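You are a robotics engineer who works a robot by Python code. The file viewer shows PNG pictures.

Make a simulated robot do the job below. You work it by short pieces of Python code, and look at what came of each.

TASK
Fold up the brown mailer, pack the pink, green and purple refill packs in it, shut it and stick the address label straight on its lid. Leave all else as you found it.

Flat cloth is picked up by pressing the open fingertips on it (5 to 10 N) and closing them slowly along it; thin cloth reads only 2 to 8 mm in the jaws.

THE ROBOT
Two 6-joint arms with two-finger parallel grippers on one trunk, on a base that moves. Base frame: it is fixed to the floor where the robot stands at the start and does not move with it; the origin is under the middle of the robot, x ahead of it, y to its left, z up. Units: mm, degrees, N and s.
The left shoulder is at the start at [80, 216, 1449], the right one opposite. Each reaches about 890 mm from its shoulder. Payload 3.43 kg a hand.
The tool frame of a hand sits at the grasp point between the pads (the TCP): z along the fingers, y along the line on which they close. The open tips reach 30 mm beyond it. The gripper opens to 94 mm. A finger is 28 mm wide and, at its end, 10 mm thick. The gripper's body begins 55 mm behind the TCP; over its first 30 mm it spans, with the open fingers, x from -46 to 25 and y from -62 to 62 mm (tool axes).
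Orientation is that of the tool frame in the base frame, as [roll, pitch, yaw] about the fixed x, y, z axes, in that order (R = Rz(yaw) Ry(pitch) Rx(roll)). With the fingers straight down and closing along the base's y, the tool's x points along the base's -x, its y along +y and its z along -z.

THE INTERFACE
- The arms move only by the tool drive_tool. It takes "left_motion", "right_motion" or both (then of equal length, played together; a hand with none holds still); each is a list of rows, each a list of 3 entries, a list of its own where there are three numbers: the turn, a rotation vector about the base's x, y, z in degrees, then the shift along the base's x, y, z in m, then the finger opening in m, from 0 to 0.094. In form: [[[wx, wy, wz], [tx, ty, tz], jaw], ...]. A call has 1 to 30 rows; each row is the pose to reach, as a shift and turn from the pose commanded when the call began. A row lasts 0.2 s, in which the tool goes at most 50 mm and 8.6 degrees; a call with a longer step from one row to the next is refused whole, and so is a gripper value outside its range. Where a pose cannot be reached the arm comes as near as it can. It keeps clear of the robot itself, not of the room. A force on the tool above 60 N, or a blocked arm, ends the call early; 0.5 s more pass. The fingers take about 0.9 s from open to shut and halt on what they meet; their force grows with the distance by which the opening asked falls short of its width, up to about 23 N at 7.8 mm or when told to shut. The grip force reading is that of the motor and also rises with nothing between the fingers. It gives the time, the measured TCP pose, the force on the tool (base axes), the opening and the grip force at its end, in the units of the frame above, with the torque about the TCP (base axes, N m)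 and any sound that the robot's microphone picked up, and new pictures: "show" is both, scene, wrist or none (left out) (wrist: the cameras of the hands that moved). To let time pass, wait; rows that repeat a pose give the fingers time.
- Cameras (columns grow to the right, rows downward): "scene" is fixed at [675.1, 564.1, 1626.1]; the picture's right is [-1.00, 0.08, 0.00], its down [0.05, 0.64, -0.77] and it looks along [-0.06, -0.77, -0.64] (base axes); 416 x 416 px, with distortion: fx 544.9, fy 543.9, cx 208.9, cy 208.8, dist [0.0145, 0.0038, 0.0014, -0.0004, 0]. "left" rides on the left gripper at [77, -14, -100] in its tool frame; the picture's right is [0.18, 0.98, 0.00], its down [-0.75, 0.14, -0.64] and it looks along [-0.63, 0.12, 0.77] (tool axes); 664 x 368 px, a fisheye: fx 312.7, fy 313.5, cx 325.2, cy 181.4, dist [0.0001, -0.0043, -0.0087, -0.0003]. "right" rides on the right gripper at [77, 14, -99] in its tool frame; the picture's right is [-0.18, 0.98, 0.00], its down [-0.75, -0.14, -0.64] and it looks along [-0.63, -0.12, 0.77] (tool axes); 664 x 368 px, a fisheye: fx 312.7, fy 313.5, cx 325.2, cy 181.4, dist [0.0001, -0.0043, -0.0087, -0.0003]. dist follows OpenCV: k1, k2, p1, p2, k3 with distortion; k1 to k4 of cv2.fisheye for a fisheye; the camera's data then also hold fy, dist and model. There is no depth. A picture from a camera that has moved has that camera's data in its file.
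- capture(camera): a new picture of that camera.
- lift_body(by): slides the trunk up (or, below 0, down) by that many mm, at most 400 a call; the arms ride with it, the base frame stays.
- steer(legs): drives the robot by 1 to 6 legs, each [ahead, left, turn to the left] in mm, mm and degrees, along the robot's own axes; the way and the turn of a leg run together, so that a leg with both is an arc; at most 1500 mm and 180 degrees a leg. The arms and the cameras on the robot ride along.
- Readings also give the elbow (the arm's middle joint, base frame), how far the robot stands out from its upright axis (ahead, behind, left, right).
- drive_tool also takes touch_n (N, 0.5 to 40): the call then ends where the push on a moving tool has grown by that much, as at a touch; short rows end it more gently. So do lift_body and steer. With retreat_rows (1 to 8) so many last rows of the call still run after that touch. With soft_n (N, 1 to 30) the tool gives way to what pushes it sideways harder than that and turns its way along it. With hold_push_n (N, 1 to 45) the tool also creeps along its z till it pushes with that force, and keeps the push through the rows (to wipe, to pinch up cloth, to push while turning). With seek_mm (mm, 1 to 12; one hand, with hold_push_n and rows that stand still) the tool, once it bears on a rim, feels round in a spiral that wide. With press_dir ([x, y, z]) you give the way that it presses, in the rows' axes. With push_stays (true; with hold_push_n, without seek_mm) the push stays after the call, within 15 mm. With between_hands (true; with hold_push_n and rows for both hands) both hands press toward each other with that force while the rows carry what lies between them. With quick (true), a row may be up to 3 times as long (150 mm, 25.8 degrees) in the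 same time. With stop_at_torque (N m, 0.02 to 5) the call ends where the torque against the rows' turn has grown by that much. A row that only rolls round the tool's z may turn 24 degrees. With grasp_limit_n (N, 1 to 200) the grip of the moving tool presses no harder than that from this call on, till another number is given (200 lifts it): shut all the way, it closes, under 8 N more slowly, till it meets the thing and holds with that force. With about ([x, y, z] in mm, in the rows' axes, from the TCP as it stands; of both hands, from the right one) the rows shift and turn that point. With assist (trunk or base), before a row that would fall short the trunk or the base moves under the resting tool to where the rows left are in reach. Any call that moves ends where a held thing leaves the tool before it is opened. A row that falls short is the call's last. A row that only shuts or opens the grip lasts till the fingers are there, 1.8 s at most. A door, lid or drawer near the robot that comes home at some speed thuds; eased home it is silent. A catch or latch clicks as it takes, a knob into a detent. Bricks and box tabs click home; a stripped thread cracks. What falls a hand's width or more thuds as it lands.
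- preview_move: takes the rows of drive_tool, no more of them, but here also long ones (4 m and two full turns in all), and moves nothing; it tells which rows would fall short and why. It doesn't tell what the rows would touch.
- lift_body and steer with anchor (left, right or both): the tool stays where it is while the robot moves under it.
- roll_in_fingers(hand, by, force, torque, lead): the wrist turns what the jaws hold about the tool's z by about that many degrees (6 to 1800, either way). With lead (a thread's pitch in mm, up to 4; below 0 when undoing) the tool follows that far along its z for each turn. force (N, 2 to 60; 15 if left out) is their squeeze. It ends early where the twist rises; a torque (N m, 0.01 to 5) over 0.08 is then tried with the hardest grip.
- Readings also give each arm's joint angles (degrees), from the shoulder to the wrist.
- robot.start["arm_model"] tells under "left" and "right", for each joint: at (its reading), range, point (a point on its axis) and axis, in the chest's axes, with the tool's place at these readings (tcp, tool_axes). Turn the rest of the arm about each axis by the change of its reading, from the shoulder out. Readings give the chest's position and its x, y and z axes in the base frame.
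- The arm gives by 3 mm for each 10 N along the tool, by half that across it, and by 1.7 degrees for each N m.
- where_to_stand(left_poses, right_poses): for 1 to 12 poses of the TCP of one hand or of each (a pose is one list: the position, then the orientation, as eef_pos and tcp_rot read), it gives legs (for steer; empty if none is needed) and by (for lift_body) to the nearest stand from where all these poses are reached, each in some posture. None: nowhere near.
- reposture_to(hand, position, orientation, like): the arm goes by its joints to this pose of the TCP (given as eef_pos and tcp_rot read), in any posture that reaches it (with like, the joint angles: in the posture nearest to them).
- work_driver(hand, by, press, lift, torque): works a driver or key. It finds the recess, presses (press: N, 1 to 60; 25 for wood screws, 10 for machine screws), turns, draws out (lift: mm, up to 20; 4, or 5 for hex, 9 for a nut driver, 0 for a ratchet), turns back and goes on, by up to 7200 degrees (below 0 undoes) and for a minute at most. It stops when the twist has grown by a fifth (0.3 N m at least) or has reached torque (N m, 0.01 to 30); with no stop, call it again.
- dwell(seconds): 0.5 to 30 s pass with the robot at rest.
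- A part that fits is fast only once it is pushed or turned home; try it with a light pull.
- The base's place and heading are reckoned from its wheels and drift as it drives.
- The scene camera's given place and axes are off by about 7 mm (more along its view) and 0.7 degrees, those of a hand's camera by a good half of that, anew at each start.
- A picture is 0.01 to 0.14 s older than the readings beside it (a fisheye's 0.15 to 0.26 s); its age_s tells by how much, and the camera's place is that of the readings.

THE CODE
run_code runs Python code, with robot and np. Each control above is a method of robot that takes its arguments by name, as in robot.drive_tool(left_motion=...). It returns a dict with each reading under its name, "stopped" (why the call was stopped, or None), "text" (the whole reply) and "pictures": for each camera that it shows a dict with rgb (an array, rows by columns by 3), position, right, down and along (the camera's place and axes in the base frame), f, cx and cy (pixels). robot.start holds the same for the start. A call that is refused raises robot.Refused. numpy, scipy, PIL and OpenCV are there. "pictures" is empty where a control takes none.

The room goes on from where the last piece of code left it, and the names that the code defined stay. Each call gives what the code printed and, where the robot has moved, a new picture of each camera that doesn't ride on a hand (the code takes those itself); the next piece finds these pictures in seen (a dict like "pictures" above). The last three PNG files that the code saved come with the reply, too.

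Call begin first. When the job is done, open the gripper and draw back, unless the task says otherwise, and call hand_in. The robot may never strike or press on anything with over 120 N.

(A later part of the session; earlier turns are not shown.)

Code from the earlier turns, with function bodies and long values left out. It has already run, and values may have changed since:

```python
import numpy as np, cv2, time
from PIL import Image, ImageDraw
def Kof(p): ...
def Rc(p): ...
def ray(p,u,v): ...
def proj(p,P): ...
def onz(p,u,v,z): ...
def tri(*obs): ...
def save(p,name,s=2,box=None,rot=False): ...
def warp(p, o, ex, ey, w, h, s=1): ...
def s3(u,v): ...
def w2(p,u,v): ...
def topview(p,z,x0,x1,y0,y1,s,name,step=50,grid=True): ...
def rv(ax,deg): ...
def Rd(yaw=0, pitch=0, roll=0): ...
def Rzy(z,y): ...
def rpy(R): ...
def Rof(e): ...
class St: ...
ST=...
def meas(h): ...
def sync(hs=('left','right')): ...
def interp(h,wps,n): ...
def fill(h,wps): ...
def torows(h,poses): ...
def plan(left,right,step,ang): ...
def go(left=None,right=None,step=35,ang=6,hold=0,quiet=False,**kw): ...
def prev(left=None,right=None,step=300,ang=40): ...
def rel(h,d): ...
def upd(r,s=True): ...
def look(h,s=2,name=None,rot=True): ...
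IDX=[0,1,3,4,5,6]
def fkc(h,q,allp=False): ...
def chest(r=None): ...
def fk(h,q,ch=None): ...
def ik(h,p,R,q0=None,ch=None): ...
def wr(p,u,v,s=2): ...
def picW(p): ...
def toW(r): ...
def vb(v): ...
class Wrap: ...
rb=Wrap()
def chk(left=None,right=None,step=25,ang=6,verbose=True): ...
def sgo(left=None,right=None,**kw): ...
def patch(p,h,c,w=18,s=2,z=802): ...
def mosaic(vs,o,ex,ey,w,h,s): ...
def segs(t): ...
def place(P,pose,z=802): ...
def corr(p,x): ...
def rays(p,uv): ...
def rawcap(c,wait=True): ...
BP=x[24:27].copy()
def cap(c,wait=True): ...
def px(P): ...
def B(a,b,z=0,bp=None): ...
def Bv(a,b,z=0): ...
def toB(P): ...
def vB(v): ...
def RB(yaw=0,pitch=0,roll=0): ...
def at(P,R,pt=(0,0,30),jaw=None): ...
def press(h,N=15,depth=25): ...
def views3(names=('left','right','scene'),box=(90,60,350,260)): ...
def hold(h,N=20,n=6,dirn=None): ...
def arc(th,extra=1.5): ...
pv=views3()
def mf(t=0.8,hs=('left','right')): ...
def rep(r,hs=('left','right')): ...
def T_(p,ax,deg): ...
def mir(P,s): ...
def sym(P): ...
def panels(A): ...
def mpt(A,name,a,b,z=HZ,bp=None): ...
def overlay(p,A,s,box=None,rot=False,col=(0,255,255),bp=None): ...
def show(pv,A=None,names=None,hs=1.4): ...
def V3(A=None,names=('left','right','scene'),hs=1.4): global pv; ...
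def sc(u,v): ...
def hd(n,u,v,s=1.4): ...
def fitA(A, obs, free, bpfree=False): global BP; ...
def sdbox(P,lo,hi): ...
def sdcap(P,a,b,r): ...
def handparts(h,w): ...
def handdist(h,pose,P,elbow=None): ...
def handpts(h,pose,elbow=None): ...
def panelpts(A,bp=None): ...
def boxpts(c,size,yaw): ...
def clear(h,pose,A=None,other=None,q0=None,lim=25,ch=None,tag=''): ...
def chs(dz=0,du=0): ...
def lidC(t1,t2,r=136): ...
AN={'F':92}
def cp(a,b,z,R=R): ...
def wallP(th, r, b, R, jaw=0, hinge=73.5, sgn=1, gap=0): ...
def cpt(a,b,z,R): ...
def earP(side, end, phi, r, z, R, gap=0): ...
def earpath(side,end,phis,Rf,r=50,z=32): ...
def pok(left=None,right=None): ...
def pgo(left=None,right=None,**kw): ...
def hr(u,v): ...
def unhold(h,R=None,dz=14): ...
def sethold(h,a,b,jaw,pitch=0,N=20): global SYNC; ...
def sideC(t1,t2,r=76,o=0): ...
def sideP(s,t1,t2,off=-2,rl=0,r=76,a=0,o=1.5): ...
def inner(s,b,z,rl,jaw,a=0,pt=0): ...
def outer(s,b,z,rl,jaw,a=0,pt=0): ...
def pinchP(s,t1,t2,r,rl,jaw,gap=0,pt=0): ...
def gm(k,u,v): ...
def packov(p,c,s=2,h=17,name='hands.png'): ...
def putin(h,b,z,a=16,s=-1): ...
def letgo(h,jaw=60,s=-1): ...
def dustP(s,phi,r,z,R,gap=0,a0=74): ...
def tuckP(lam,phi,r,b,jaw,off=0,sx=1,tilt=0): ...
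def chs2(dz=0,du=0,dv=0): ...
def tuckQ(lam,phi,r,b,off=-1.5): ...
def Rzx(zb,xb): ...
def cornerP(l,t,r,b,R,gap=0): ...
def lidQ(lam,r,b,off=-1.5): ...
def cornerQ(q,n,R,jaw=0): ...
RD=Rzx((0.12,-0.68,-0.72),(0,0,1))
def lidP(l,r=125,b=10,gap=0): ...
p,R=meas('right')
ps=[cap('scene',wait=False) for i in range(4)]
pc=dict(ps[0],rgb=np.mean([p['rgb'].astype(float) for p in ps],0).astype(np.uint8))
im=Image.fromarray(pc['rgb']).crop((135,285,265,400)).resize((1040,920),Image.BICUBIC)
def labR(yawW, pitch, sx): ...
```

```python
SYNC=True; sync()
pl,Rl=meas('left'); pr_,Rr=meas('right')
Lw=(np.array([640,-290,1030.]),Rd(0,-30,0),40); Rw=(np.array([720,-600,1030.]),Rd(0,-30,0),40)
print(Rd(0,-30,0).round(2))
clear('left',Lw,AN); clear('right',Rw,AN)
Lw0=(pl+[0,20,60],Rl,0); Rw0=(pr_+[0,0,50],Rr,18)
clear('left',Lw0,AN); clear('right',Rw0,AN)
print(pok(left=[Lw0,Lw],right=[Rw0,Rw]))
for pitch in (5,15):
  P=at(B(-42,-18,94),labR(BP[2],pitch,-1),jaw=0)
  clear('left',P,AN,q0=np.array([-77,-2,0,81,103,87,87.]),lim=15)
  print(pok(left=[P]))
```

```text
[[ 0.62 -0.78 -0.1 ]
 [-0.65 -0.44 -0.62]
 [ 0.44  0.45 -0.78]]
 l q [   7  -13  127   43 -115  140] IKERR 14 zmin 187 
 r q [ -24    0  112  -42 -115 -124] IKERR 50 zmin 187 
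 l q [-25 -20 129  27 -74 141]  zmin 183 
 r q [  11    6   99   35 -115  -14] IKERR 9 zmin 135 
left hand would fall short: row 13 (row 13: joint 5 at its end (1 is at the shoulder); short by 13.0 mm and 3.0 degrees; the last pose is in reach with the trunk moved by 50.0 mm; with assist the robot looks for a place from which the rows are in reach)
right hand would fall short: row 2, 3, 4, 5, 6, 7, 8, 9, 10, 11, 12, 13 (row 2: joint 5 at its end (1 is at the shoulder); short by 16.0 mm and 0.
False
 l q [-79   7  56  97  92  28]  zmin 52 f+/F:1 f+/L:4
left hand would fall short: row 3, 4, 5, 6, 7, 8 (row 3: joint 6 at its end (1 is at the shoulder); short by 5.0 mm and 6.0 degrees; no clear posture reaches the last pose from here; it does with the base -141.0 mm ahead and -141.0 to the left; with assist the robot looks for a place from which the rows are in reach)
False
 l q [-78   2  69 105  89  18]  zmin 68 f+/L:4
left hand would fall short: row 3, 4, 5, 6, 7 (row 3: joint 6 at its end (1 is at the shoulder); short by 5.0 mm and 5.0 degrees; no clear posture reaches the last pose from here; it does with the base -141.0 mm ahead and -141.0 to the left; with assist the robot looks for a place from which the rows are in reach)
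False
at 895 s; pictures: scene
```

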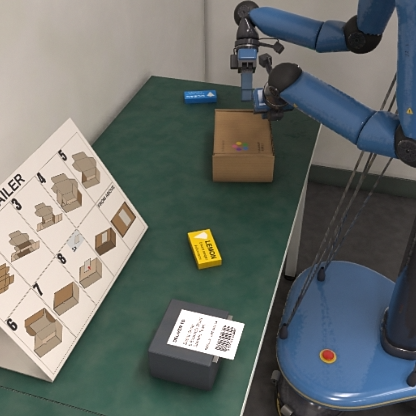

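```python
import types
used=set()
def names(co):
    s=set(co.co_names)
    for c_ in co.co_consts:
        if isinstance(c_,types.CodeType): s|=names(c_)
    return s
mine={'RD','RC','P0','P1','Pm','W1','R','p','r','c','pc','ps','im','ch','l','t','q','f','F','d','h','P','c0','am','out','oth','A70','Lw','Rw','Rl','Rr','pl','w','sx','zb','dv','dz','n','path','used','names','cu','cv','pitch','tilt'}
for k,v in list(globals().items()):
    if isinstance(v,types.FunctionType) and v.__code__.co_filename.startswith('code'):
        s=names(v.__code__)&mine
        if s: print(k,v.__code__.co_filename,s)
RDlid=RD; RD=np.diag([-1.,1,-1]); print(Rd(0,-30,0).round(2), Rd(90,0,0).round(2), IDX)
print([m for m in dir(rb) if not m.startswith('_')])
for sx in (1,-1):
  for pitch in (5,15):
    P=at(B(-42,-18,94),labR(BP[2],pitch,sx),jaw=0)
    print(sx,pitch,pok(right=[P]))
```

```text
res code19 {'F'}
names code129 {'names'}
rr code22 {'names'}
rawcap code23 {'r'}
hold code30 {'r'}
lidP code122 {'RD'}
[[-0.87  0.   -0.5 ]
 [ 0.    1.    0.  ]
 [ 0.5   0.   -0.87]] [[-0. -1.  0.]
 [-1.  0.  0.]
 [ 0.  0. -1.]] [0, 1, 3, 4, 5, 6]
['Refused', 'start']
right hand would fall short: row 8, 9 (row 8: joint 4 at its end (1 is at the shoulder); short by 6.0 mm and 3.0 degrees; another posture of the arm reaches the last pose; with assist the robot looks for a place from which the rows are in reach)
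1 5 False
right hand would fall short: row 8, 9 (row 8: the arm can't take that pose from this posture; short by 6.0 mm and 4.0 degrees; another posture of the arm reaches the last pose; with assist the robot looks for a place from which the rows are in reach)
1 15 False
-1 5 True
-1 15 True
at 895 s; pictures: scene
```

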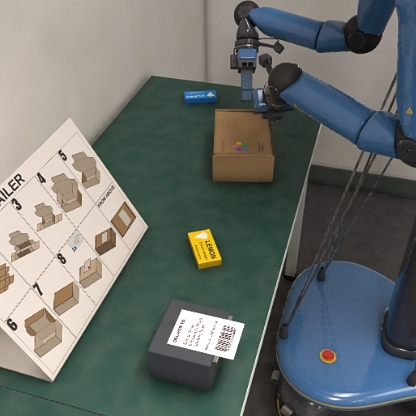

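```python
for k,v in list(globals().items()):
    if isinstance(v,types.FunctionType) and not v.__code__.co_filename.startswith('code'):
        s=[n_ for n_ in names(v.__code__)&mine]
        if s: print(k,v.__code__.co_filename,s)
Lw=(np.array([660,-300,1010.]),Rd(0,-35,0),40); Rw=(np.array([700,-560,1010.]),Rd(0,-35,0),40)
Lw0=(pl+[0,20,30],Rl,0); Rw0=(pr_+[0,0,25],Rd(0,-20,0),18)
for h,Ps in (('left',(Lw0,Lw)),('right',(Rw0,Rw))):
    for P in Ps: clear(h,P,AN)
print(pok(left=[Lw0,Lw],right=[Rw0,Rw]))
```

```text
Rd <string> ['RD']
meas <string> ['r']
go <string> ['r']
upd <string> ['r']
chest <string> ['r']
ik <string> ['r']
chk <string> ['r']
mf <string> ['r']
views3 <string> ['r']
V3 <string> ['r']
 l q [-25 -21 124  28 -69 138]  zmin 153 
 l q [ -15   -6  113   14 -115   23] IKERR 111 zmin 177 
 r q [  -5    9   93    2 -115    6] IKERR 31 zmin 112 
 r q [  -9    0  107    9 -115   14] IKERR 114 zmin 177 
left hand would fall short: row 9, 10, 11, 12, 13, 14 (row 9: joint 5 at its end (1 is at the shoulder); short by 5.0 mm and 4.0 degrees; no clear posture reaches the last pose from here; it does with the base 424.0 mm ahead and -424.0 to the left; with assist the robot looks for a place from which the rows are in reach)
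right hand would fall short: row 3, 4, 5, 6, 7, 8, 9, 10, 11, 12, 13, 14 (row
False
at 895 s; pictures: scene
```

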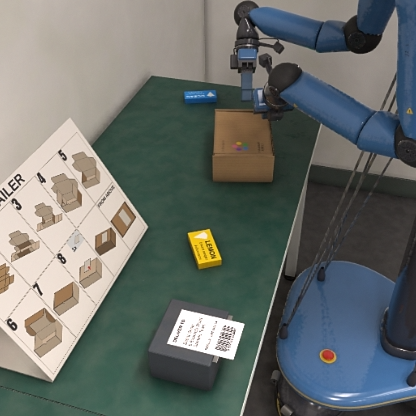

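```python
Lw=(np.array([670,-300,1030.]),Rl,40)
Rw0=(pr_+[0,0,25],Rd(0,15,0),18)
Rw1=(np.array([680,-560,1010.]),Rd(0,45,0),18)
Rw=(np.array([650,-515,1010.]),labR(0,15,-1),30)
for P in (Rw0,Rw1,Rw): clear('right',P,AN,other=Lw,lim=60)
clear('left',Lw,AN)
ok=pok(left=[Lw0,Lw,Lw],right=[Rw0,Rw1,Rw]); print(ok)
```

```text
r q [ -7  -7 115  -2 -92   7]  zmin 112 
 r q [-25 -32 134 -20 -62  28]  zmin 179 
 r q [-62 -36 120 -76 -61  -1]  zmin 176 
 l q [  6 -20 132  41 -93 119]  zmin 199 
True
at 895 s; pictures: scene
```

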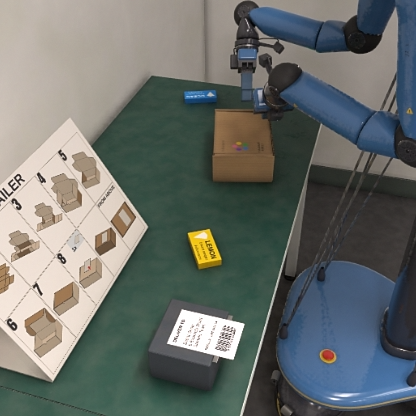

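```python
pgo(left=[Lw0,Lw,Lw],right=[Rw0,Rw1,Rw],step=25,ang=7)
V3(AN)
```

```text
L p [ 668.6 -301.2 1030.4] tipB [ -3.8 126.3 208.7] F_B [ 0.4  0.8 -0.5] w 39.9 g 0.1 q [  6 -20   0 132  41 -93 119]
 R p [ 649.8 -513.9 1011.8] tipB [-56.9 -60.4 203.9] F_B [-0.   0.2 -0.4] w 30.5 g 0.0 q [-62 -36   0 120 -76 -62  -2]
at 902 s; pictures: scene, hands.png, scene.png
```

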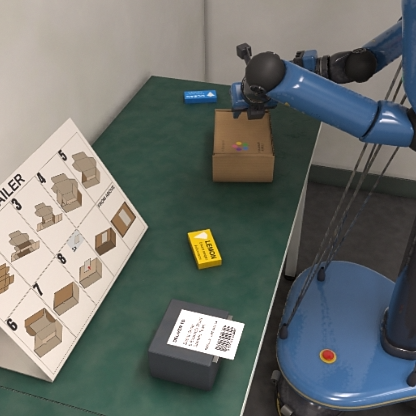

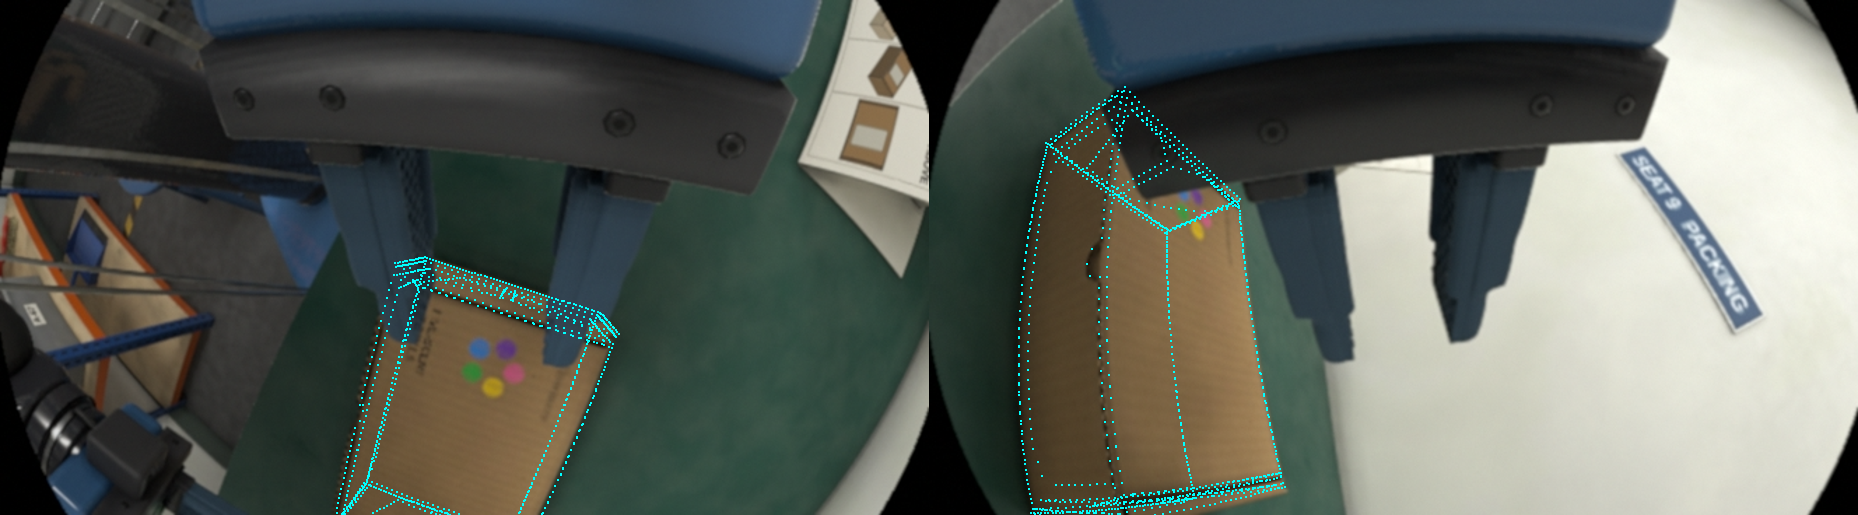

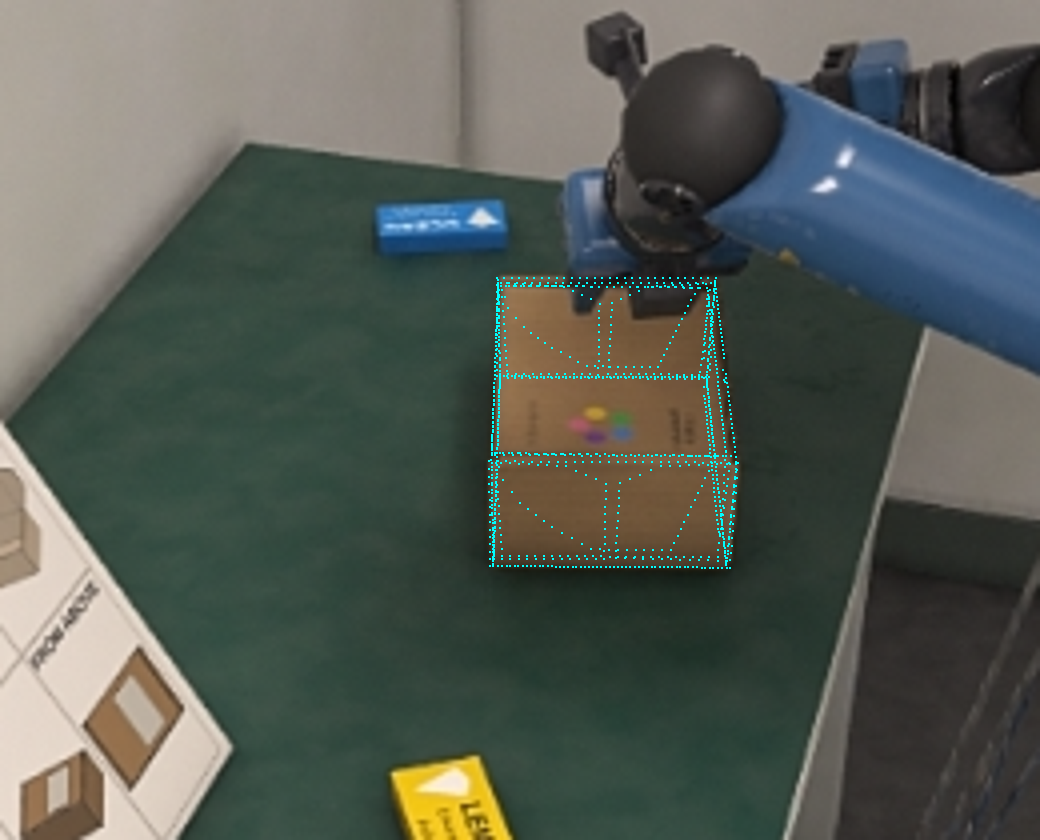

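```python
print(ST.r['robot x, y, heading'], ST.r['chest position'], ST.r['stands out'])
STAND_BOX=(np.array(ST.r['robot x, y, heading']),np.array(ST.r['chest position']))
r=rb.steer(legs=[[0,480,0]]); upd(r); print(r['stopped'], r['robot x, y, heading'], r['chest position'])
V3(None)
```

```text
[142.1, -497.8, -21.1] [ 310.34 -413.34 1448.7 ] [401.0, 403.0, 346.0, 453.0]
 L p [ 668.7  174.2 1029.9] tipB [129.2 582.6 208.4] F_B [-0.   0.6 -1.3] w 39.9 g 0.1 q [  7 -20   0 132  41 -93 118]
 R p [ 648.5  -37.9 1011.9] tipB [ 74.8 397.  204.1] F_B [-0.6 -0.5  0.6] w 30.5 g 0.0 q [-62 -36   0 120 -76 -62  -2]
None [309.2, -58.6, -20.6] [ 308.26   60.59 1448.9 ]
at 906 s; pictures: scene, hands.png, scene.png
```

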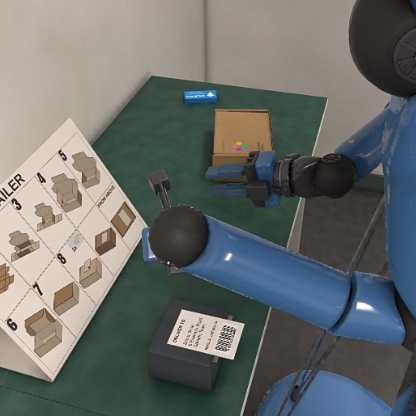

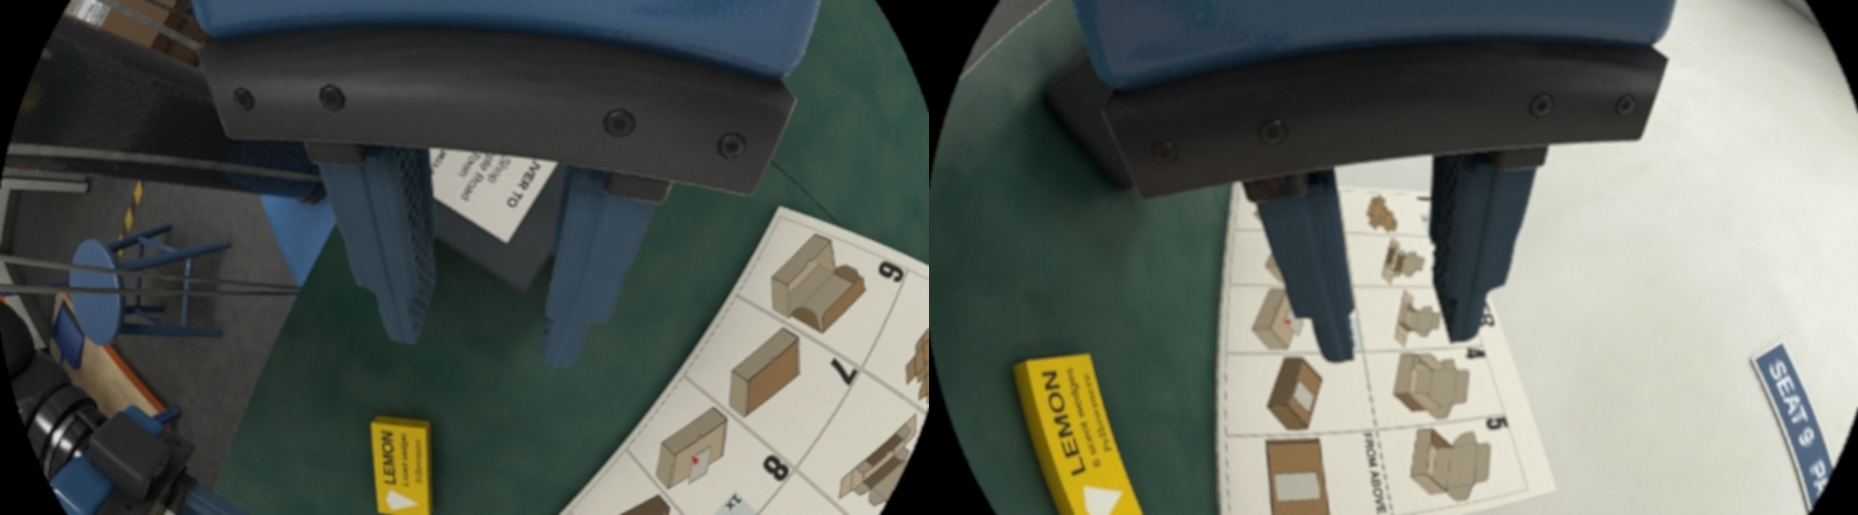

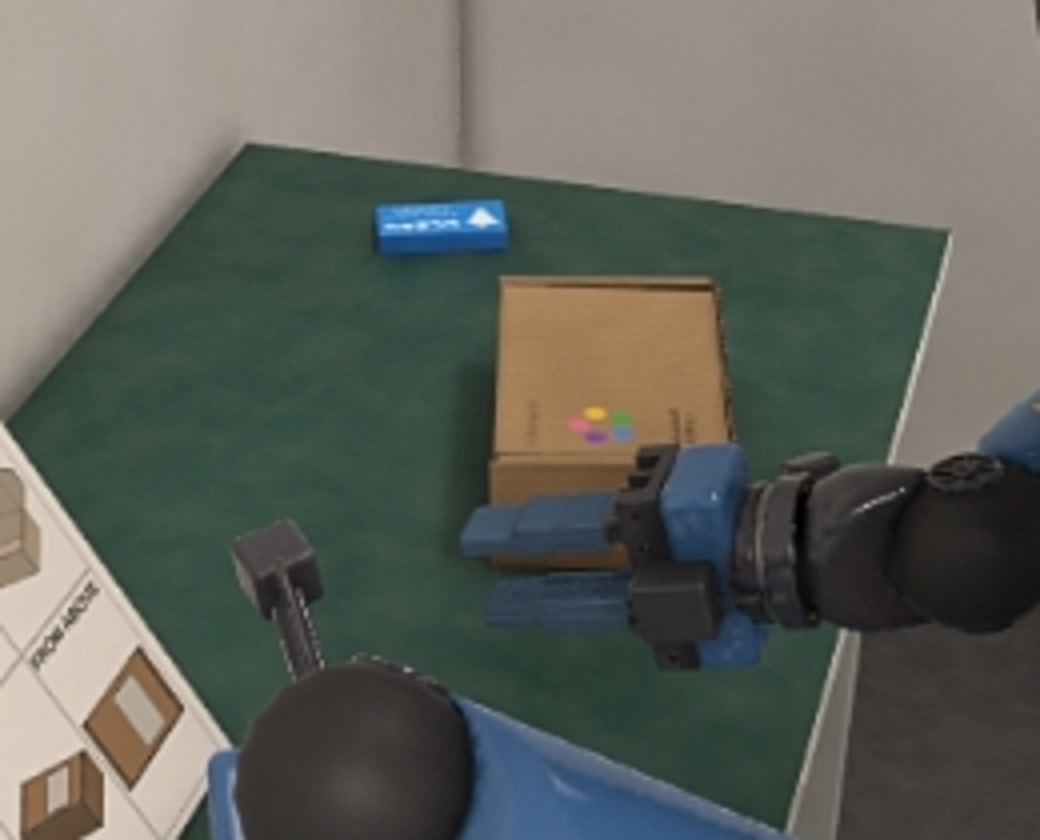

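```python
r=rb.steer(legs=[[-130,0,0]]); upd(r); print(r['stopped'], r['robot x, y, heading'], r['chest position'])
def RzxW(z,x):
    z=np.array(z,float); z/=np.linalg.norm(z); x=np.array(x,float); x=x-z*(x@z); x/=np.linalg.norm(x); return np.stack([x,np.cross(z,x),z],1)
Lk=(np.array([480,330,960.]),RzxW((0.25,0.05,-1),(0,-1,0)),80)
p,R=meas('left'); Lk0=(np.array([490,260,1010.]),RzxW((0.45,-0.2,-1),(0,-1,0)),80)
clear('left',Lk0,AN); clear('left',Lk,AN)
print(pok(left=[Lk0,Lk]))
```

```text
L p [ 539.3  171.6 1030.3] tipB [  4.3 616.3 208.7] F_B [ 0.  -1.3 -1. ] w 39.9 g 0.0 q [  7 -20   0 132  41 -93 118]
 R p [ 520.6  -40.8 1011.4] tipB [-48.7 430.  203.6] F_B [-0.1 -0.4 -0.7] w 30.5 g 0.1 q [-62 -36   0 120 -76 -62  -2]
None [190.1, -11.2, -20.8] [ 181.39   57.63 1447.4 ]
 l q [  8 -32 142  14 -87  81]  zmin 160 
 l q [ 15 -28 134   1 -91  75]  zmin 118 
True
at 908 s; pictures: scene
```

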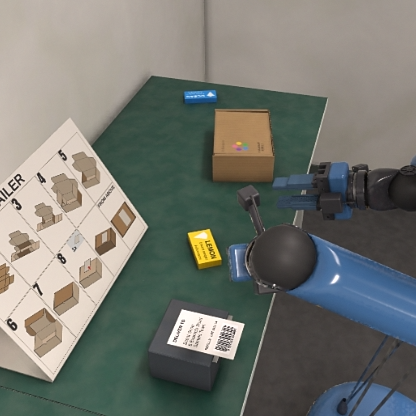

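```python
pgo(left=[Lk0,Lk],step=25,ang=7)
pL=cap('left')
Image.fromarray(pL['rgb'][::-1,::-1]).resize((1328,736),Image.BICUBIC).save('l.png')
topview(pL,0,-400,800,100,1300,0.7,'floor.png',step=100)
```

```text
L p [480.1 330.8 958. ] tipB [ -4.2 805.6 128.9] F_B [ 0.4 -0.4  0.5] w 79.7 g 0.1 q [ 16 -28   0 133   1 -91  74]
at 911 s; pictures: scene, l.png, floor.png
```

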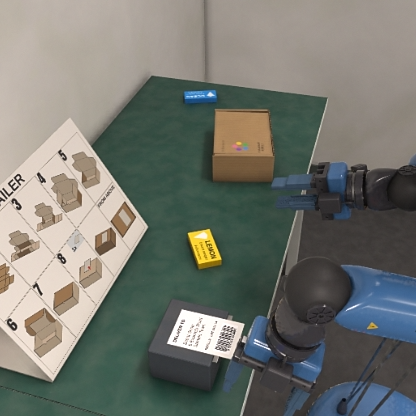

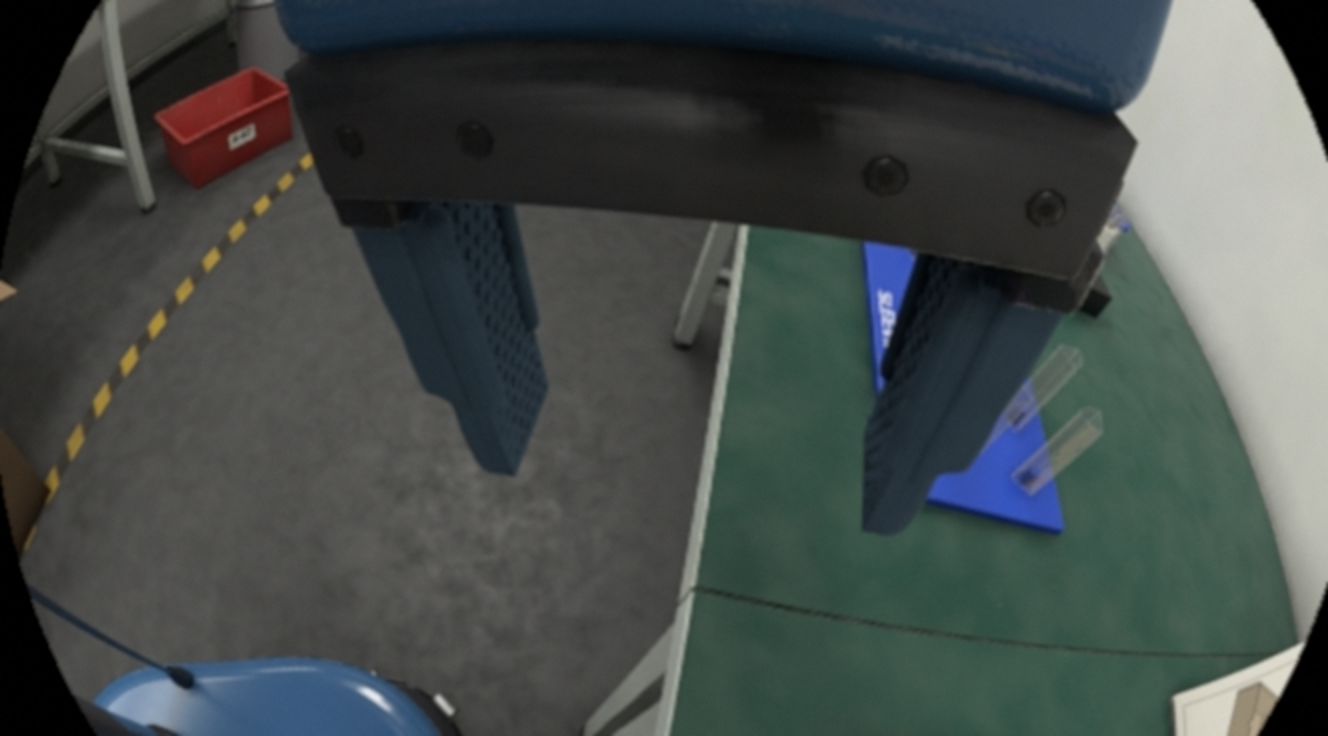

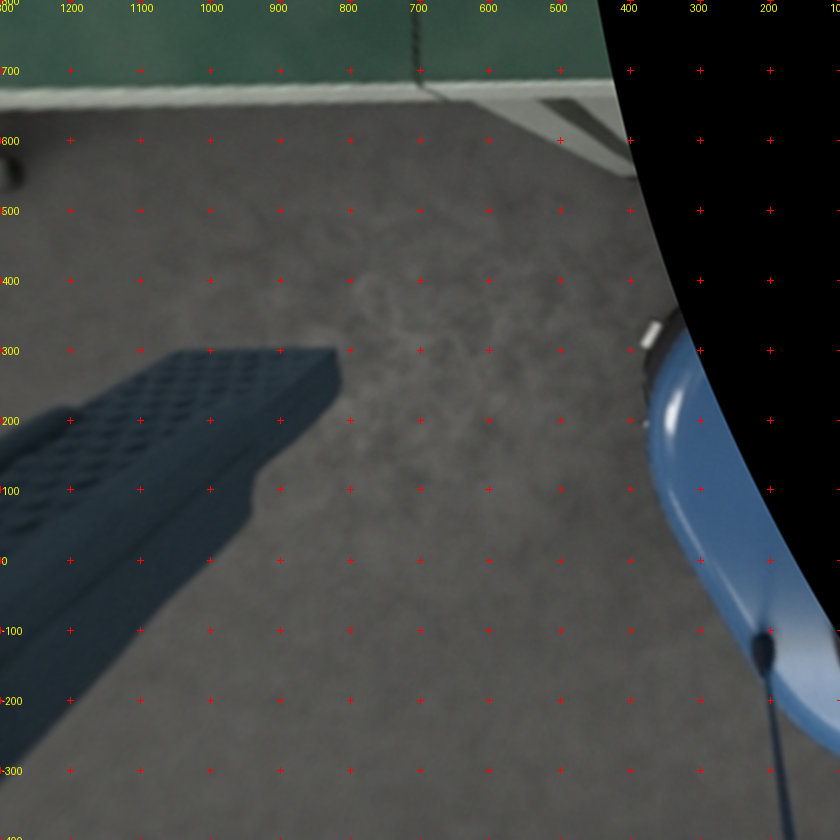

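```python
Lw=(np.array([530,190,1030.]),Rl,60)
pgo(left=[Lk0,Lw],step=25,ang=7,quiet=True)
r=rb.steer(legs=[[0,275,0]]); upd(r); print(r['stopped'], r['robot x, y, heading'], r['chest position'])
Lv=(np.array([560,380,975.]),RzxW((0.25,-0.7,-0.68),(0,0,1)),80)
clear('left',Lv,AN,other=meas('right')+(30,),lim=80)
pgo(left=[Lv],step=25,ang=7,quiet=True)
V3(None)
```

```text
L p [ 527.5  469.3 1033. ] tipB [ 76.3 905.6 211.3] F_B [ 1.  -0.1 -0.6] w 60.1 g 0.2 q [ 12 -21   0 133  42 -97 115]
 R p [ 520.4  237.8 1010. ] tipB [ 29.  697.6 202.2] F_B [ 0.1 -0.1  0.8] w 30.5 g 0.0 q [-62 -36   0 120 -76 -62  -2]
None [286.6, 253.7, -20.6] [ 178.38  334.76 1447.  ]
 l q [ -7 -16 117  43 -79 116]  zmin 144
at 919 s; pictures: scene, hands.png, scene.png
```

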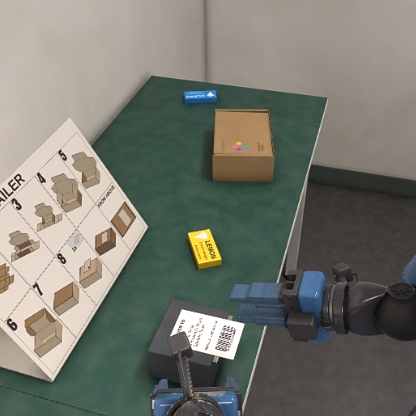

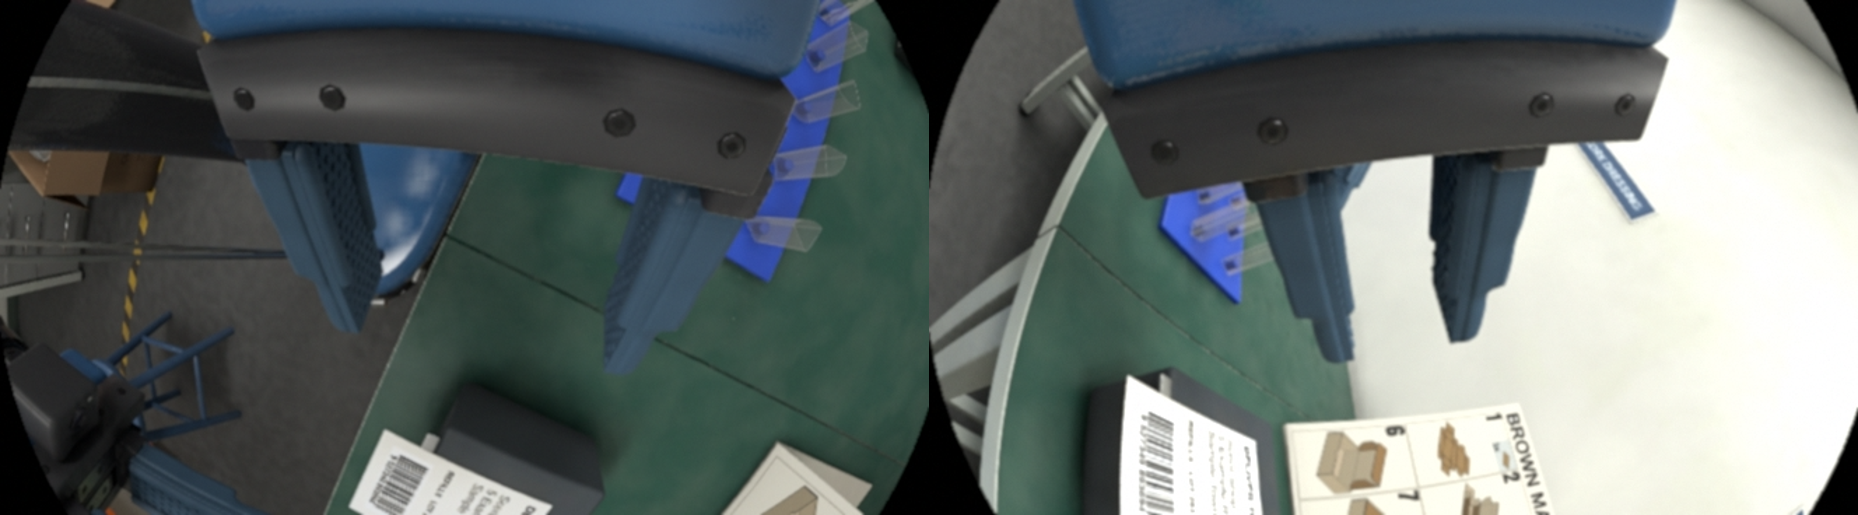

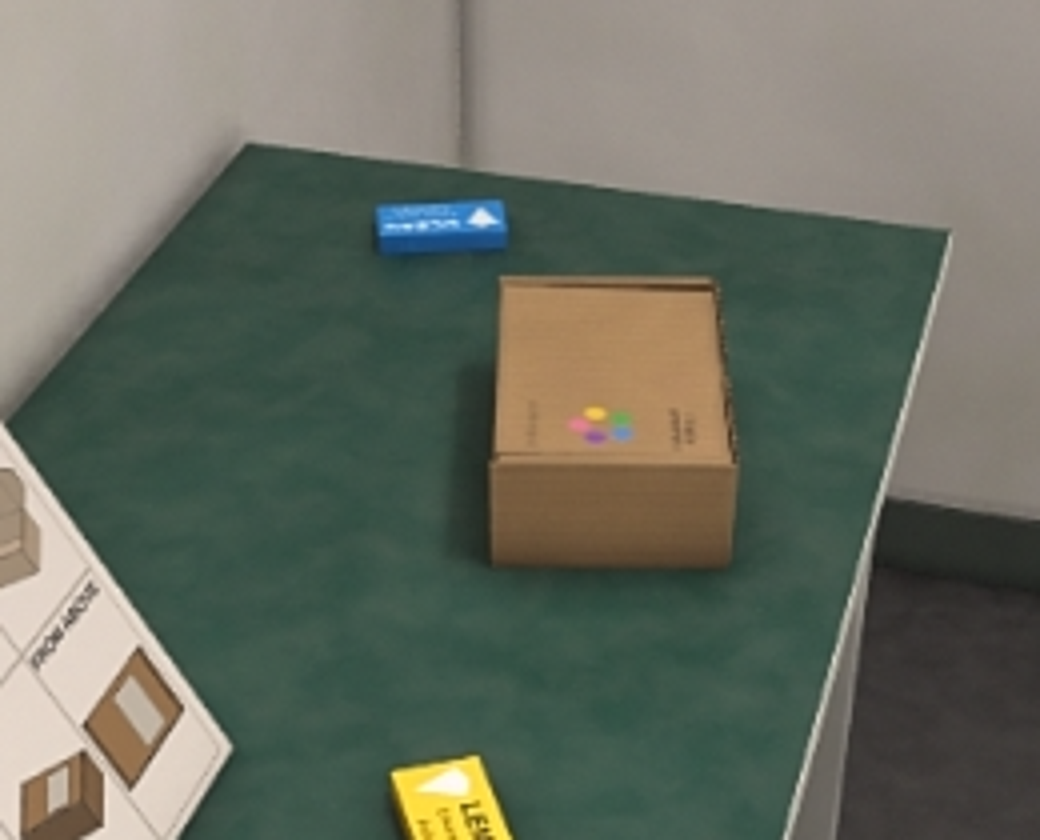

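```python
print(hd('left',384,430), hd('right',1128,376))
def hobs(n,u,v):
    o=hd(n,u,v); return o
o1=hd('left',384,430); o2=hd('right',1128,376)
try:
    print(tri((pv['left'],)+tuple(o1[-2:]),(pv['right'],)+tuple(o2[-2:])))
except Exception as e: print('err',e)
```

```text
({'position': array([ 564.15,  402.04, 1096.69]), 'right': array([-0.89, -0.44,  0.14]), 'down': array([-0.46,  0.88, -0.12]), 'along': array([-0.07, -0.17, -0.98]), 'f': 312.7, 'cx': 325.2, 'cy': 181.4, 'fy': 313.5, 'dist': array([ 0.  , -0.  , -0.01, -0.  ]), 'model': 'fisheye', 'age_s': 0.181, 'rgb': array([[[0, 1, 0],
        [0, 1, 1],
        [0, 0, 0],
        ...,
        [1, 0, 0],
        [0, 1, 1],
        [0, 0, 1]],

       [[0, 0, 1],
        [0, 0, 0],
        [0, 0, 0],
        ...,
        [1, 0, 0],
        [0, 0, 0],
        [0, 0, 0]],

       [[0, 0, 0],
        [0, 0, 0],
        [0, 0, 1],
        ...,
        [0, 0, 0],
        [0, 0, 0],
        [0, 0, 1]],

       ...,

       [[0, 0, 0],
        [0, 0, 0],
        [0, 0, 0],
        ...,
        [0, 0, 0],
        [0, 0, 0],
        [1, 0, 1]],

       [[0, 1, 0],
        [0, 1, 1],
        [1, 0, 1],
        ...,
        [1, 0, 1],
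        [0, 0, 1],
        [0, 0, 0]],

       [[2, 2, 1],
        [0, 0, 0],
        [1, 0, 1],
        ...,
        [1, 0, 1],
        [1, 1, 2],
        [1, 0, 1]]], shape=(368, 664, 3), dtype=uint8)}, 389.2142857142857, 60.35714285714283) ({'position': array([ 422.04,  158.93, 1023.56]), 'right': array([-0.26,  0.19, -0.95]), 'down': array([-0.58,  0.75,  0.31]), 'along': array([ 0.77,  0.63, -0.08]), 'f': 312.7, 'cx': 325.2, 'cy': 181.4, 'fy': 313.5, 'dist': array([ 0.  , -0.  , -0.01, -0.  ]), 'model': 'fisheye', 'age_s': 0.219, 'rgb': array([[[0, 0, 0],
        [0, 0, 0],
        [1, 0, 1],
        ...,
        [1, 0, 1],
        [0, 0, 0],
        [0, 1, 0]],

       [[0, 0, 0],
        [0, 0, 0],
        [1, 0, 1],
        ...,
        [0, 0, 0],
        [0, 0, 0],
        [0, 1, 0]],

       [[0, 0, 0],
        [0, 0, 0],
        [0, 0, 0],
        ...,
        [0, 0, 1],
        [0, 0, 0],
        [1, 1, 0]],

       ...,

       [[0, 1, 0],
        [0, 1, 0],
        [1, 1, 1],
        ...,
        [0, 0, 0],
        [0, 0, 0],
        [0, 1, 1]],

       [[0, 0, 0],
        [0, 0, 0],
        [1, 0, 0],
        ...,
        [0, 1, 0],
        [0, 0, 0],
        [0, 0, 0]],

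       [[0, 0, 0],
        [0, 0, 0],
        [0, 0, 0],
        ...,
        [1, 0, 0],
        [0, 0, 0],
        [0, 0, 0]]], shape=(368, 664, 3), dtype=uint8)}, -142.21428571428578, 98.92857142857139)
(array([463.69, 220.91, 897.58]), [89.6, 89.6])
at 919 s; pictures: none, as the robot has not moved
```

```python
c1=tri(hd('left',384,430),hd('right',1128-929,376)); print(c1)
zl=c1[0][2]
o=hd('left',350,497); print(onz(o[0],o[1],o[2],zl))
a=topview(pv['left'],zl,520,700,140,300,4,None,step=20); b=topview(pv['right'],zl,520,700,140,300,4,None,step=20); c=topview(pv['scene'],zl,520,700,140,300,4,None,step=20)
Image.fromarray(np.hstack([np.array(a),np.array(b),np.array(c)])).save('t.png')
```

```text
(array([546.73, 248.06, 876.69]), [0.2, 0.2])
[546.04 183.48 876.69]
at 919 s; pictures: t.png
```

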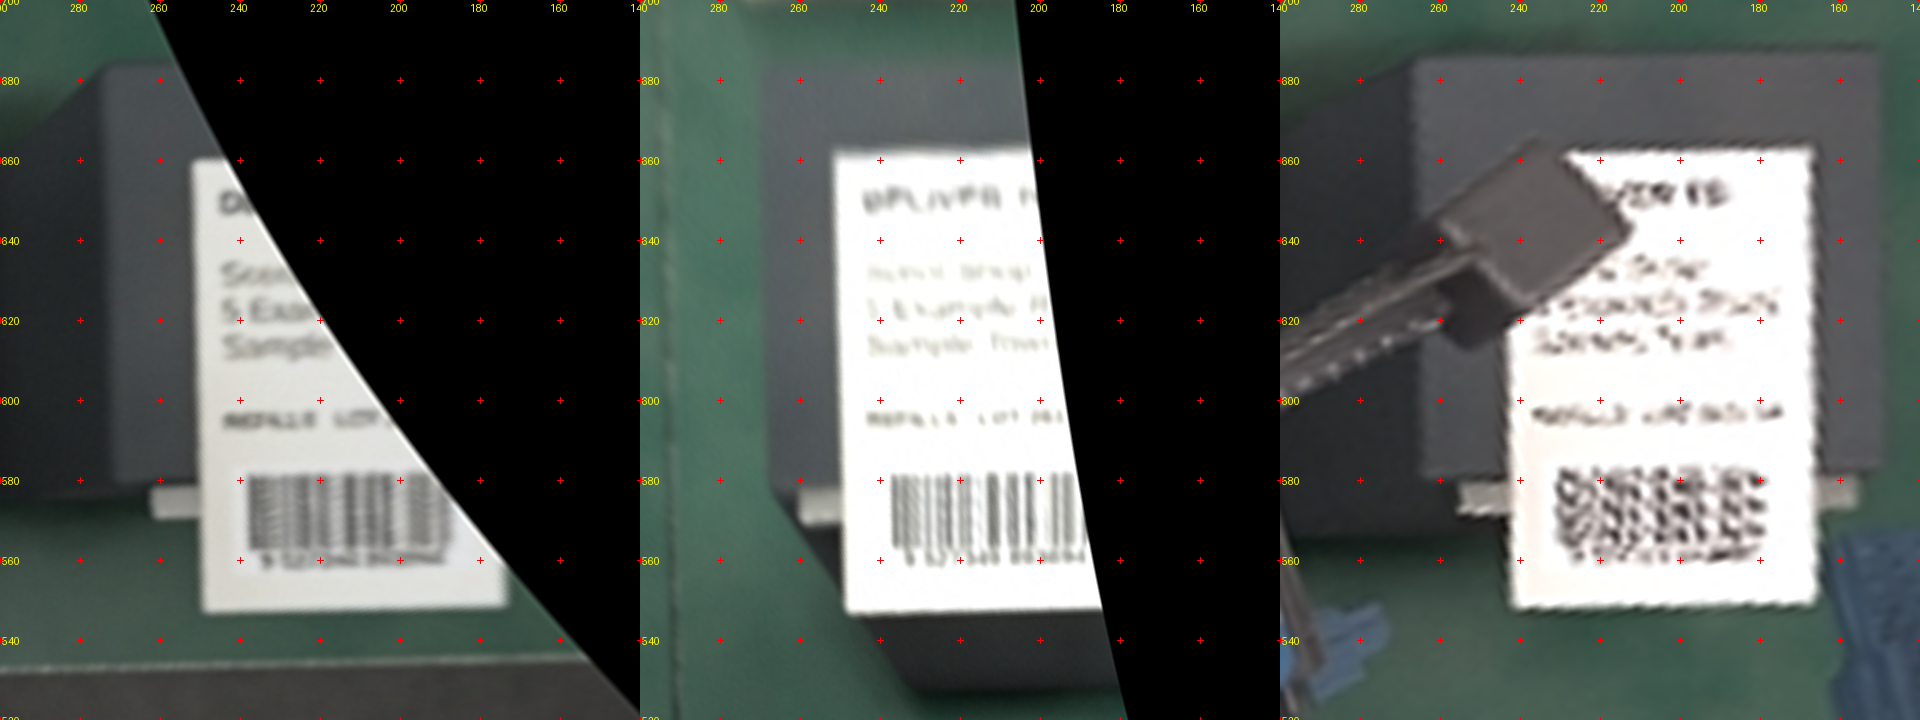

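```python
LE=np.array([547.5,211.3,876.7]); LY=1.3
def pickP(d,dz=0,jaw=24,pitch=0,yaw=None):
    R=labR(LY if yaw is None else yaw,pitch,-1); e=np.array([np.cos(np.radians(LY)),np.sin(np.radians(LY)),0])
    return at(LE+d*e+[0,0,dz],R,jaw=jaw)
Lv2=(np.array([575,290,985.]),RzxW((0.2,-0.72,-0.66),(0,0,1)),90)
for P in (pickP(-30,60),pickP(-20),pickP(15)): clear('right',P,AN,other=Lv2,lim=80)
clear('left',Lv2,AN)
print(pok(right=[pickP(-30,60),pickP(-20),pickP(15)]))
pgo(right=[pickP(-30,60),pickP(-14)],step=20,quiet=True)
pgo(left=[Lv2],step=20,quiet=True); rep(ST.r)
V3(None,names=('left','right'))
```

```text
r q [-75 -34  94 -98 -76  31]  zmin 87 f+/printer:53 f-/printer:75 f+/OTHER:49 f-/OTHER:29
 r q [ -69  -27   77 -105  -73   42]  zmin 27 f+/printer:37 f-/printer:37 f-/OTHER:67
 r q [ -51  -25   76 -118  -60   46]  zmin 27 f+/printer:2 f-/printer:2 f-/OTHER:63 body/OTHER:60
 l q [-23  -9 112  38 -72 126]  zmin 155 
right hand would fall short: row 1, 2, 3, 4 (row 1: the arm would meet the robot's body; short by 41.0 mm and 7.0 degrees; another posture of the arm reaches the last pose; with assist the robot looks for a place from which the rows are in reach)
False
right hand would fall short: row 1, 2, 3, 4 (row 1: the arm would meet the robot's body; short by 41.0 mm and 7.0 degrees; no clear posture reaches the last pose from here; it does with the base -71.0 mm ahead and 71.0 to the left; it does with the tool turned by [4.0, 10.0, 11.0] degrees about the base axes; with assist the robot looks for a place from which the rows are in reach)
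Traceback (most recent call last):
  File "code139", line 9, in <module>
    pgo(right=[pickP(-30,60),pickP(-14)],step=20,quiet=True)
    ~~~^^^^^^^^^^^^^^^^^^^^^^^^^^^^^^^^^^^^^^^^^^^^^^^^^^^^^
  File "code47", line 11, in pgo
    if not pok(left,right): raise RuntimeError('preview short')
                            ^^^^^^^^^^^^^^^^^^^^^^^^^^^^^^^^^^^
RuntimeError: preview short
at 919 s; pictures: scene
```

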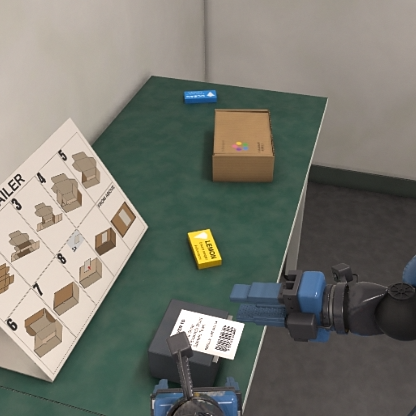

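```python
r=rb.steer(legs=[[-80,10,0]]); upd(r); print(r['stopped'], r['robot x, y, heading'], r['chest position'])
Lv2=(np.array([585,310,995.]),RzxW((0.2,-0.72,-0.66),(0,0,1)),90)
for P in (pickP(-35,60),pickP(-20),pickP(15),pickP(-40,30)): clear('right',P,AN,other=Lv2,lim=80)
clear('left',Lv2,AN)
print(pok(right=[pickP(-35,60),pickP(-20),pickP(15),pickP(-45,30)]), pok(left=[Lv2]))
```

```text
L p [475.3 393.6 975.8] tipB [  2.6 845.7 155.6] F_B [-0.3 -0.1  0. ] w 80.4 g 0.1 q [ -7 -16   0 117  43 -79 116]
 R p [ 434.4  247.6 1011.2] tipB [-50.9 731.  203.4] F_B [-0.7 -0.7 -0.6] w 30.5 g 0.0 q [-62 -36   0 120 -76 -62  -2]
None [219.3, 292.3, -20.7] [  93.15  347.24 1448.8 ]
 r q [ -35  -29   92 -123  -43   42]  zmin 87 f+/printer:58 f-/printer:79 f+/OTHER:74 f-/OTHER:56
 r q [ -32  -21   74 -135  -47   56]  zmin 27 f+/printer:37 f-/printer:37
 r q [ -26  -17   71 -141  -42   60]  zmin 27 f+/printer:2 f-/printer:2
 r q [ -37  -26   84 -127  -47   47]  zmin 57 f+/printer:57 f-/printer:64 f-/OTHER:74
 l q [-16   5  99  41 -77 122]  zmin 165 
True True
at 920 s; pictures: scene
```

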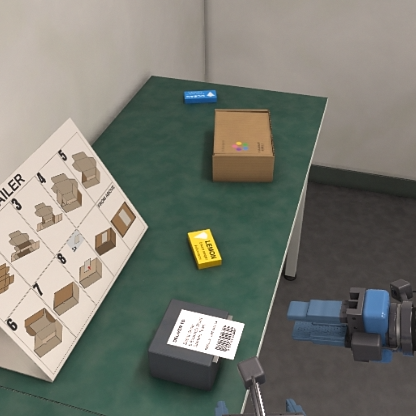

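```python
pgo(right=[pickP(-35,60),pickP(-30,5),pickP(-16)],step=20,quiet=True)
pgo(left=[Lv2],step=20,quiet=True); rep(ST.r)
rb.dwell(seconds=0.6)
for n in ('left','right'): pv[n]=cap(n,wait=False)
def hands(names=('left','right'),s=1.4,pts=None):
    ims=[]
    for n in names:
        im=Image.fromarray(pv[n]['rgb'][::-1,::-1]).resize((int(664*s),int(368*s)),Image.BICUBIC); d=ImageDraw.Draw(im)
        if pts is not None:
            for P in pts:
                u,v=proj(pv[n],np.array(P,float)); x,y=(663.5-u)*s,(367.5-v)*s; d.ellipse([x-1,y-1,x+1,y+1],fill=(255,0,0))
        ims.append(np.array(im))
    Image.fromarray(np.hstack(ims)).save('hands.png')
def labpts(E,yaw,pitch=0,n=12):
    y=np.radians(yaw); e=np.array([np.cos(y)*np.cos(np.radians(pitch)),np.sin(y)*np.cos(np.radians(pitch)),-np.sin(np.radians(pitch))]); f=np.array([-np.sin(y),np.cos(y),0])
    return [E+e*t+f*s_ for t in np.linspace(0,114,n) for s_ in(-38,38)]+[E+e*t+f*s_ for t in (0,114) for s_ in np.linspace(-38,38,9)]
hands(pts=labpts(LE,LY))
```

```text
L p [586.6 307.9 994.7] tipB [ 84.2 732.  174.8] F_B [ 1.1 -0.4 -0.2] w 93.3 g 0.0 q [-16   5   0  99  41 -77 122]
 R p [505.6 210.  876.2] tipB [  8.2 675.5  76.2] F_B [0.1 0.1 0.6] w 24.2 g 0.0 q [ -31  -20    0   74 -136  -46   57]
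at 926 s; pictures: scene, hands.png
```

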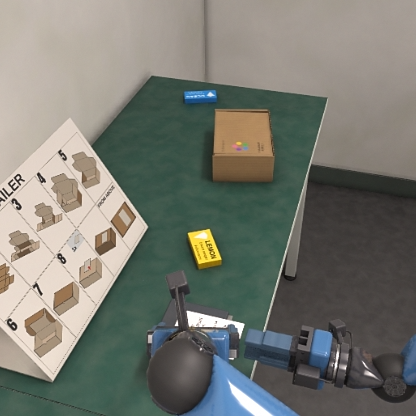

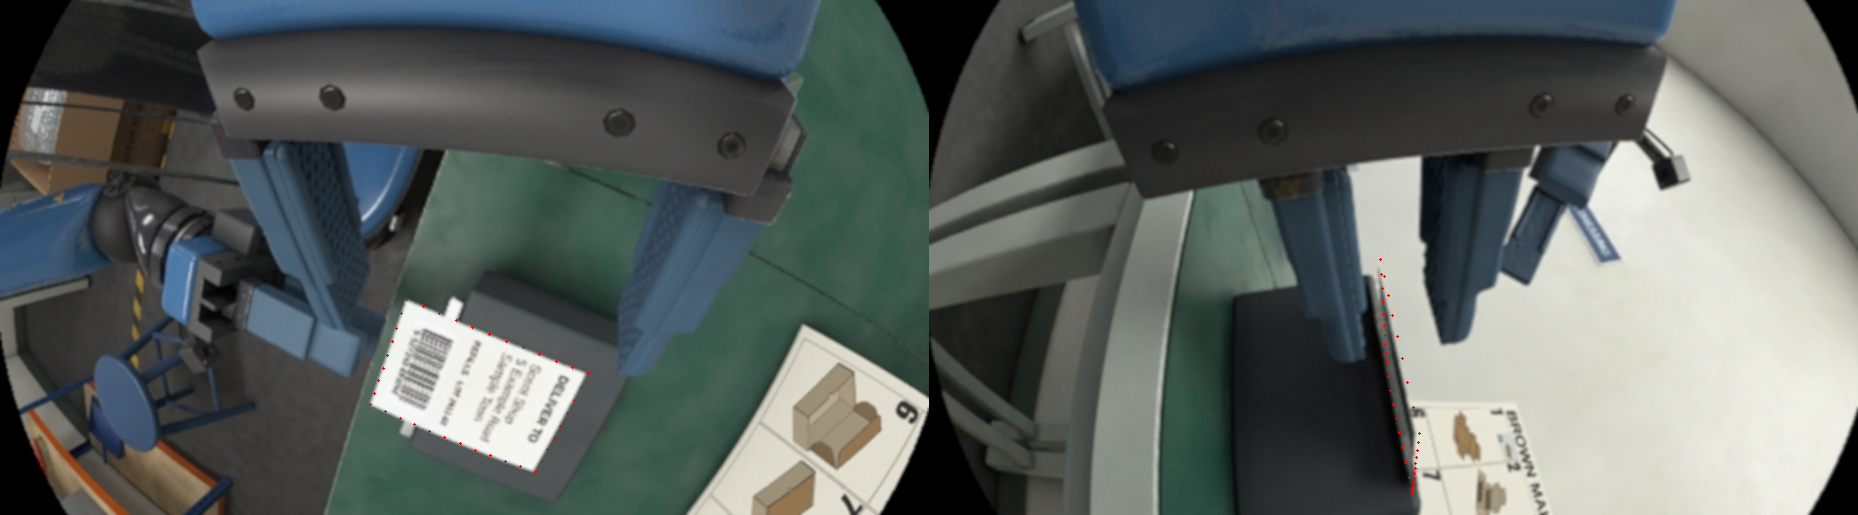

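```python
def whitequad(p,z,x0,x1,y0,y1,s=4,thr=None,dbg=None):
    im=np.array(topview(p,z,x0,x1,y0,y1,s,None,grid=False)); g=im.min(2).astype(float)
    thr=thr or (np.percentile(g,97)*0.5+np.percentile(g,20)*0.5)
    m=(g>thr).astype(np.uint8); m=cv2.morphologyEx(m,cv2.MORPH_OPEN,np.ones((3,3),np.uint8))
    cs,_=cv2.findContours(m,cv2.RETR_EXTERNAL,cv2.CHAIN_APPROX_NONE); c=max(cs,key=cv2.contourArea)
    m2=np.zeros_like(m); cv2.drawContours(m2,[c],-1,1,-1); m2=cv2.morphologyEx(m2,cv2.MORPH_OPEN,np.ones((12*s,12*s),np.uint8))
    cs,_=cv2.findContours(m2,cv2.RETR_EXTERNAL,cv2.CHAIN_APPROX_NONE); c=max(cs,key=cv2.contourArea)
    bx=cv2.boxPoints(cv2.minAreaRect(c)); W_=np.array([[x1-(v+.5)/s,y1-(u+.5)/s] for u,v in bx])
    if dbg: cv2.polylines(im,[bx.astype(np.int32)],True,(255,0,0),1); Image.fromarray(im).save(dbg)
    return W_
import cv2
Q=whitequad(pv['left'],876.7,535,690,150,275,dbg='t.png'); print(Q.round(1), [np.linalg.norm(Q[i]-Q[i-1]).round(1) for i in range(4)])
Image.fromarray(pv['right']['rgb'][::-1,::-1]).crop((270,160,390,368)).resize((600,1040),Image.BICUBIC).save('r.png')
for z in (874,876,878): print(z,[ (np.array([663.5,367.5])-np.array(proj(pv['right'],np.array([546.5,v,z]))) -[270,160]).round(1)*5 for v in (249,173)])
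```

```text
[[659.6 251.2]
 [661.1 175.2]
 [547.7 173. ]
 [546.1 248.9]] [np.float32(113.5), np.float32(75.9), np.float32(113.5), np.float32(75.9)]
874 [array([239.5, 130.5]), array([372.5, 750. ])]
876 [array([256.5, 128. ]), array([394. , 745.5])]
878 [array([273.5, 125.5]), array([415.5, 741.5])]
at 926 s; pictures: t.png, r.png
```

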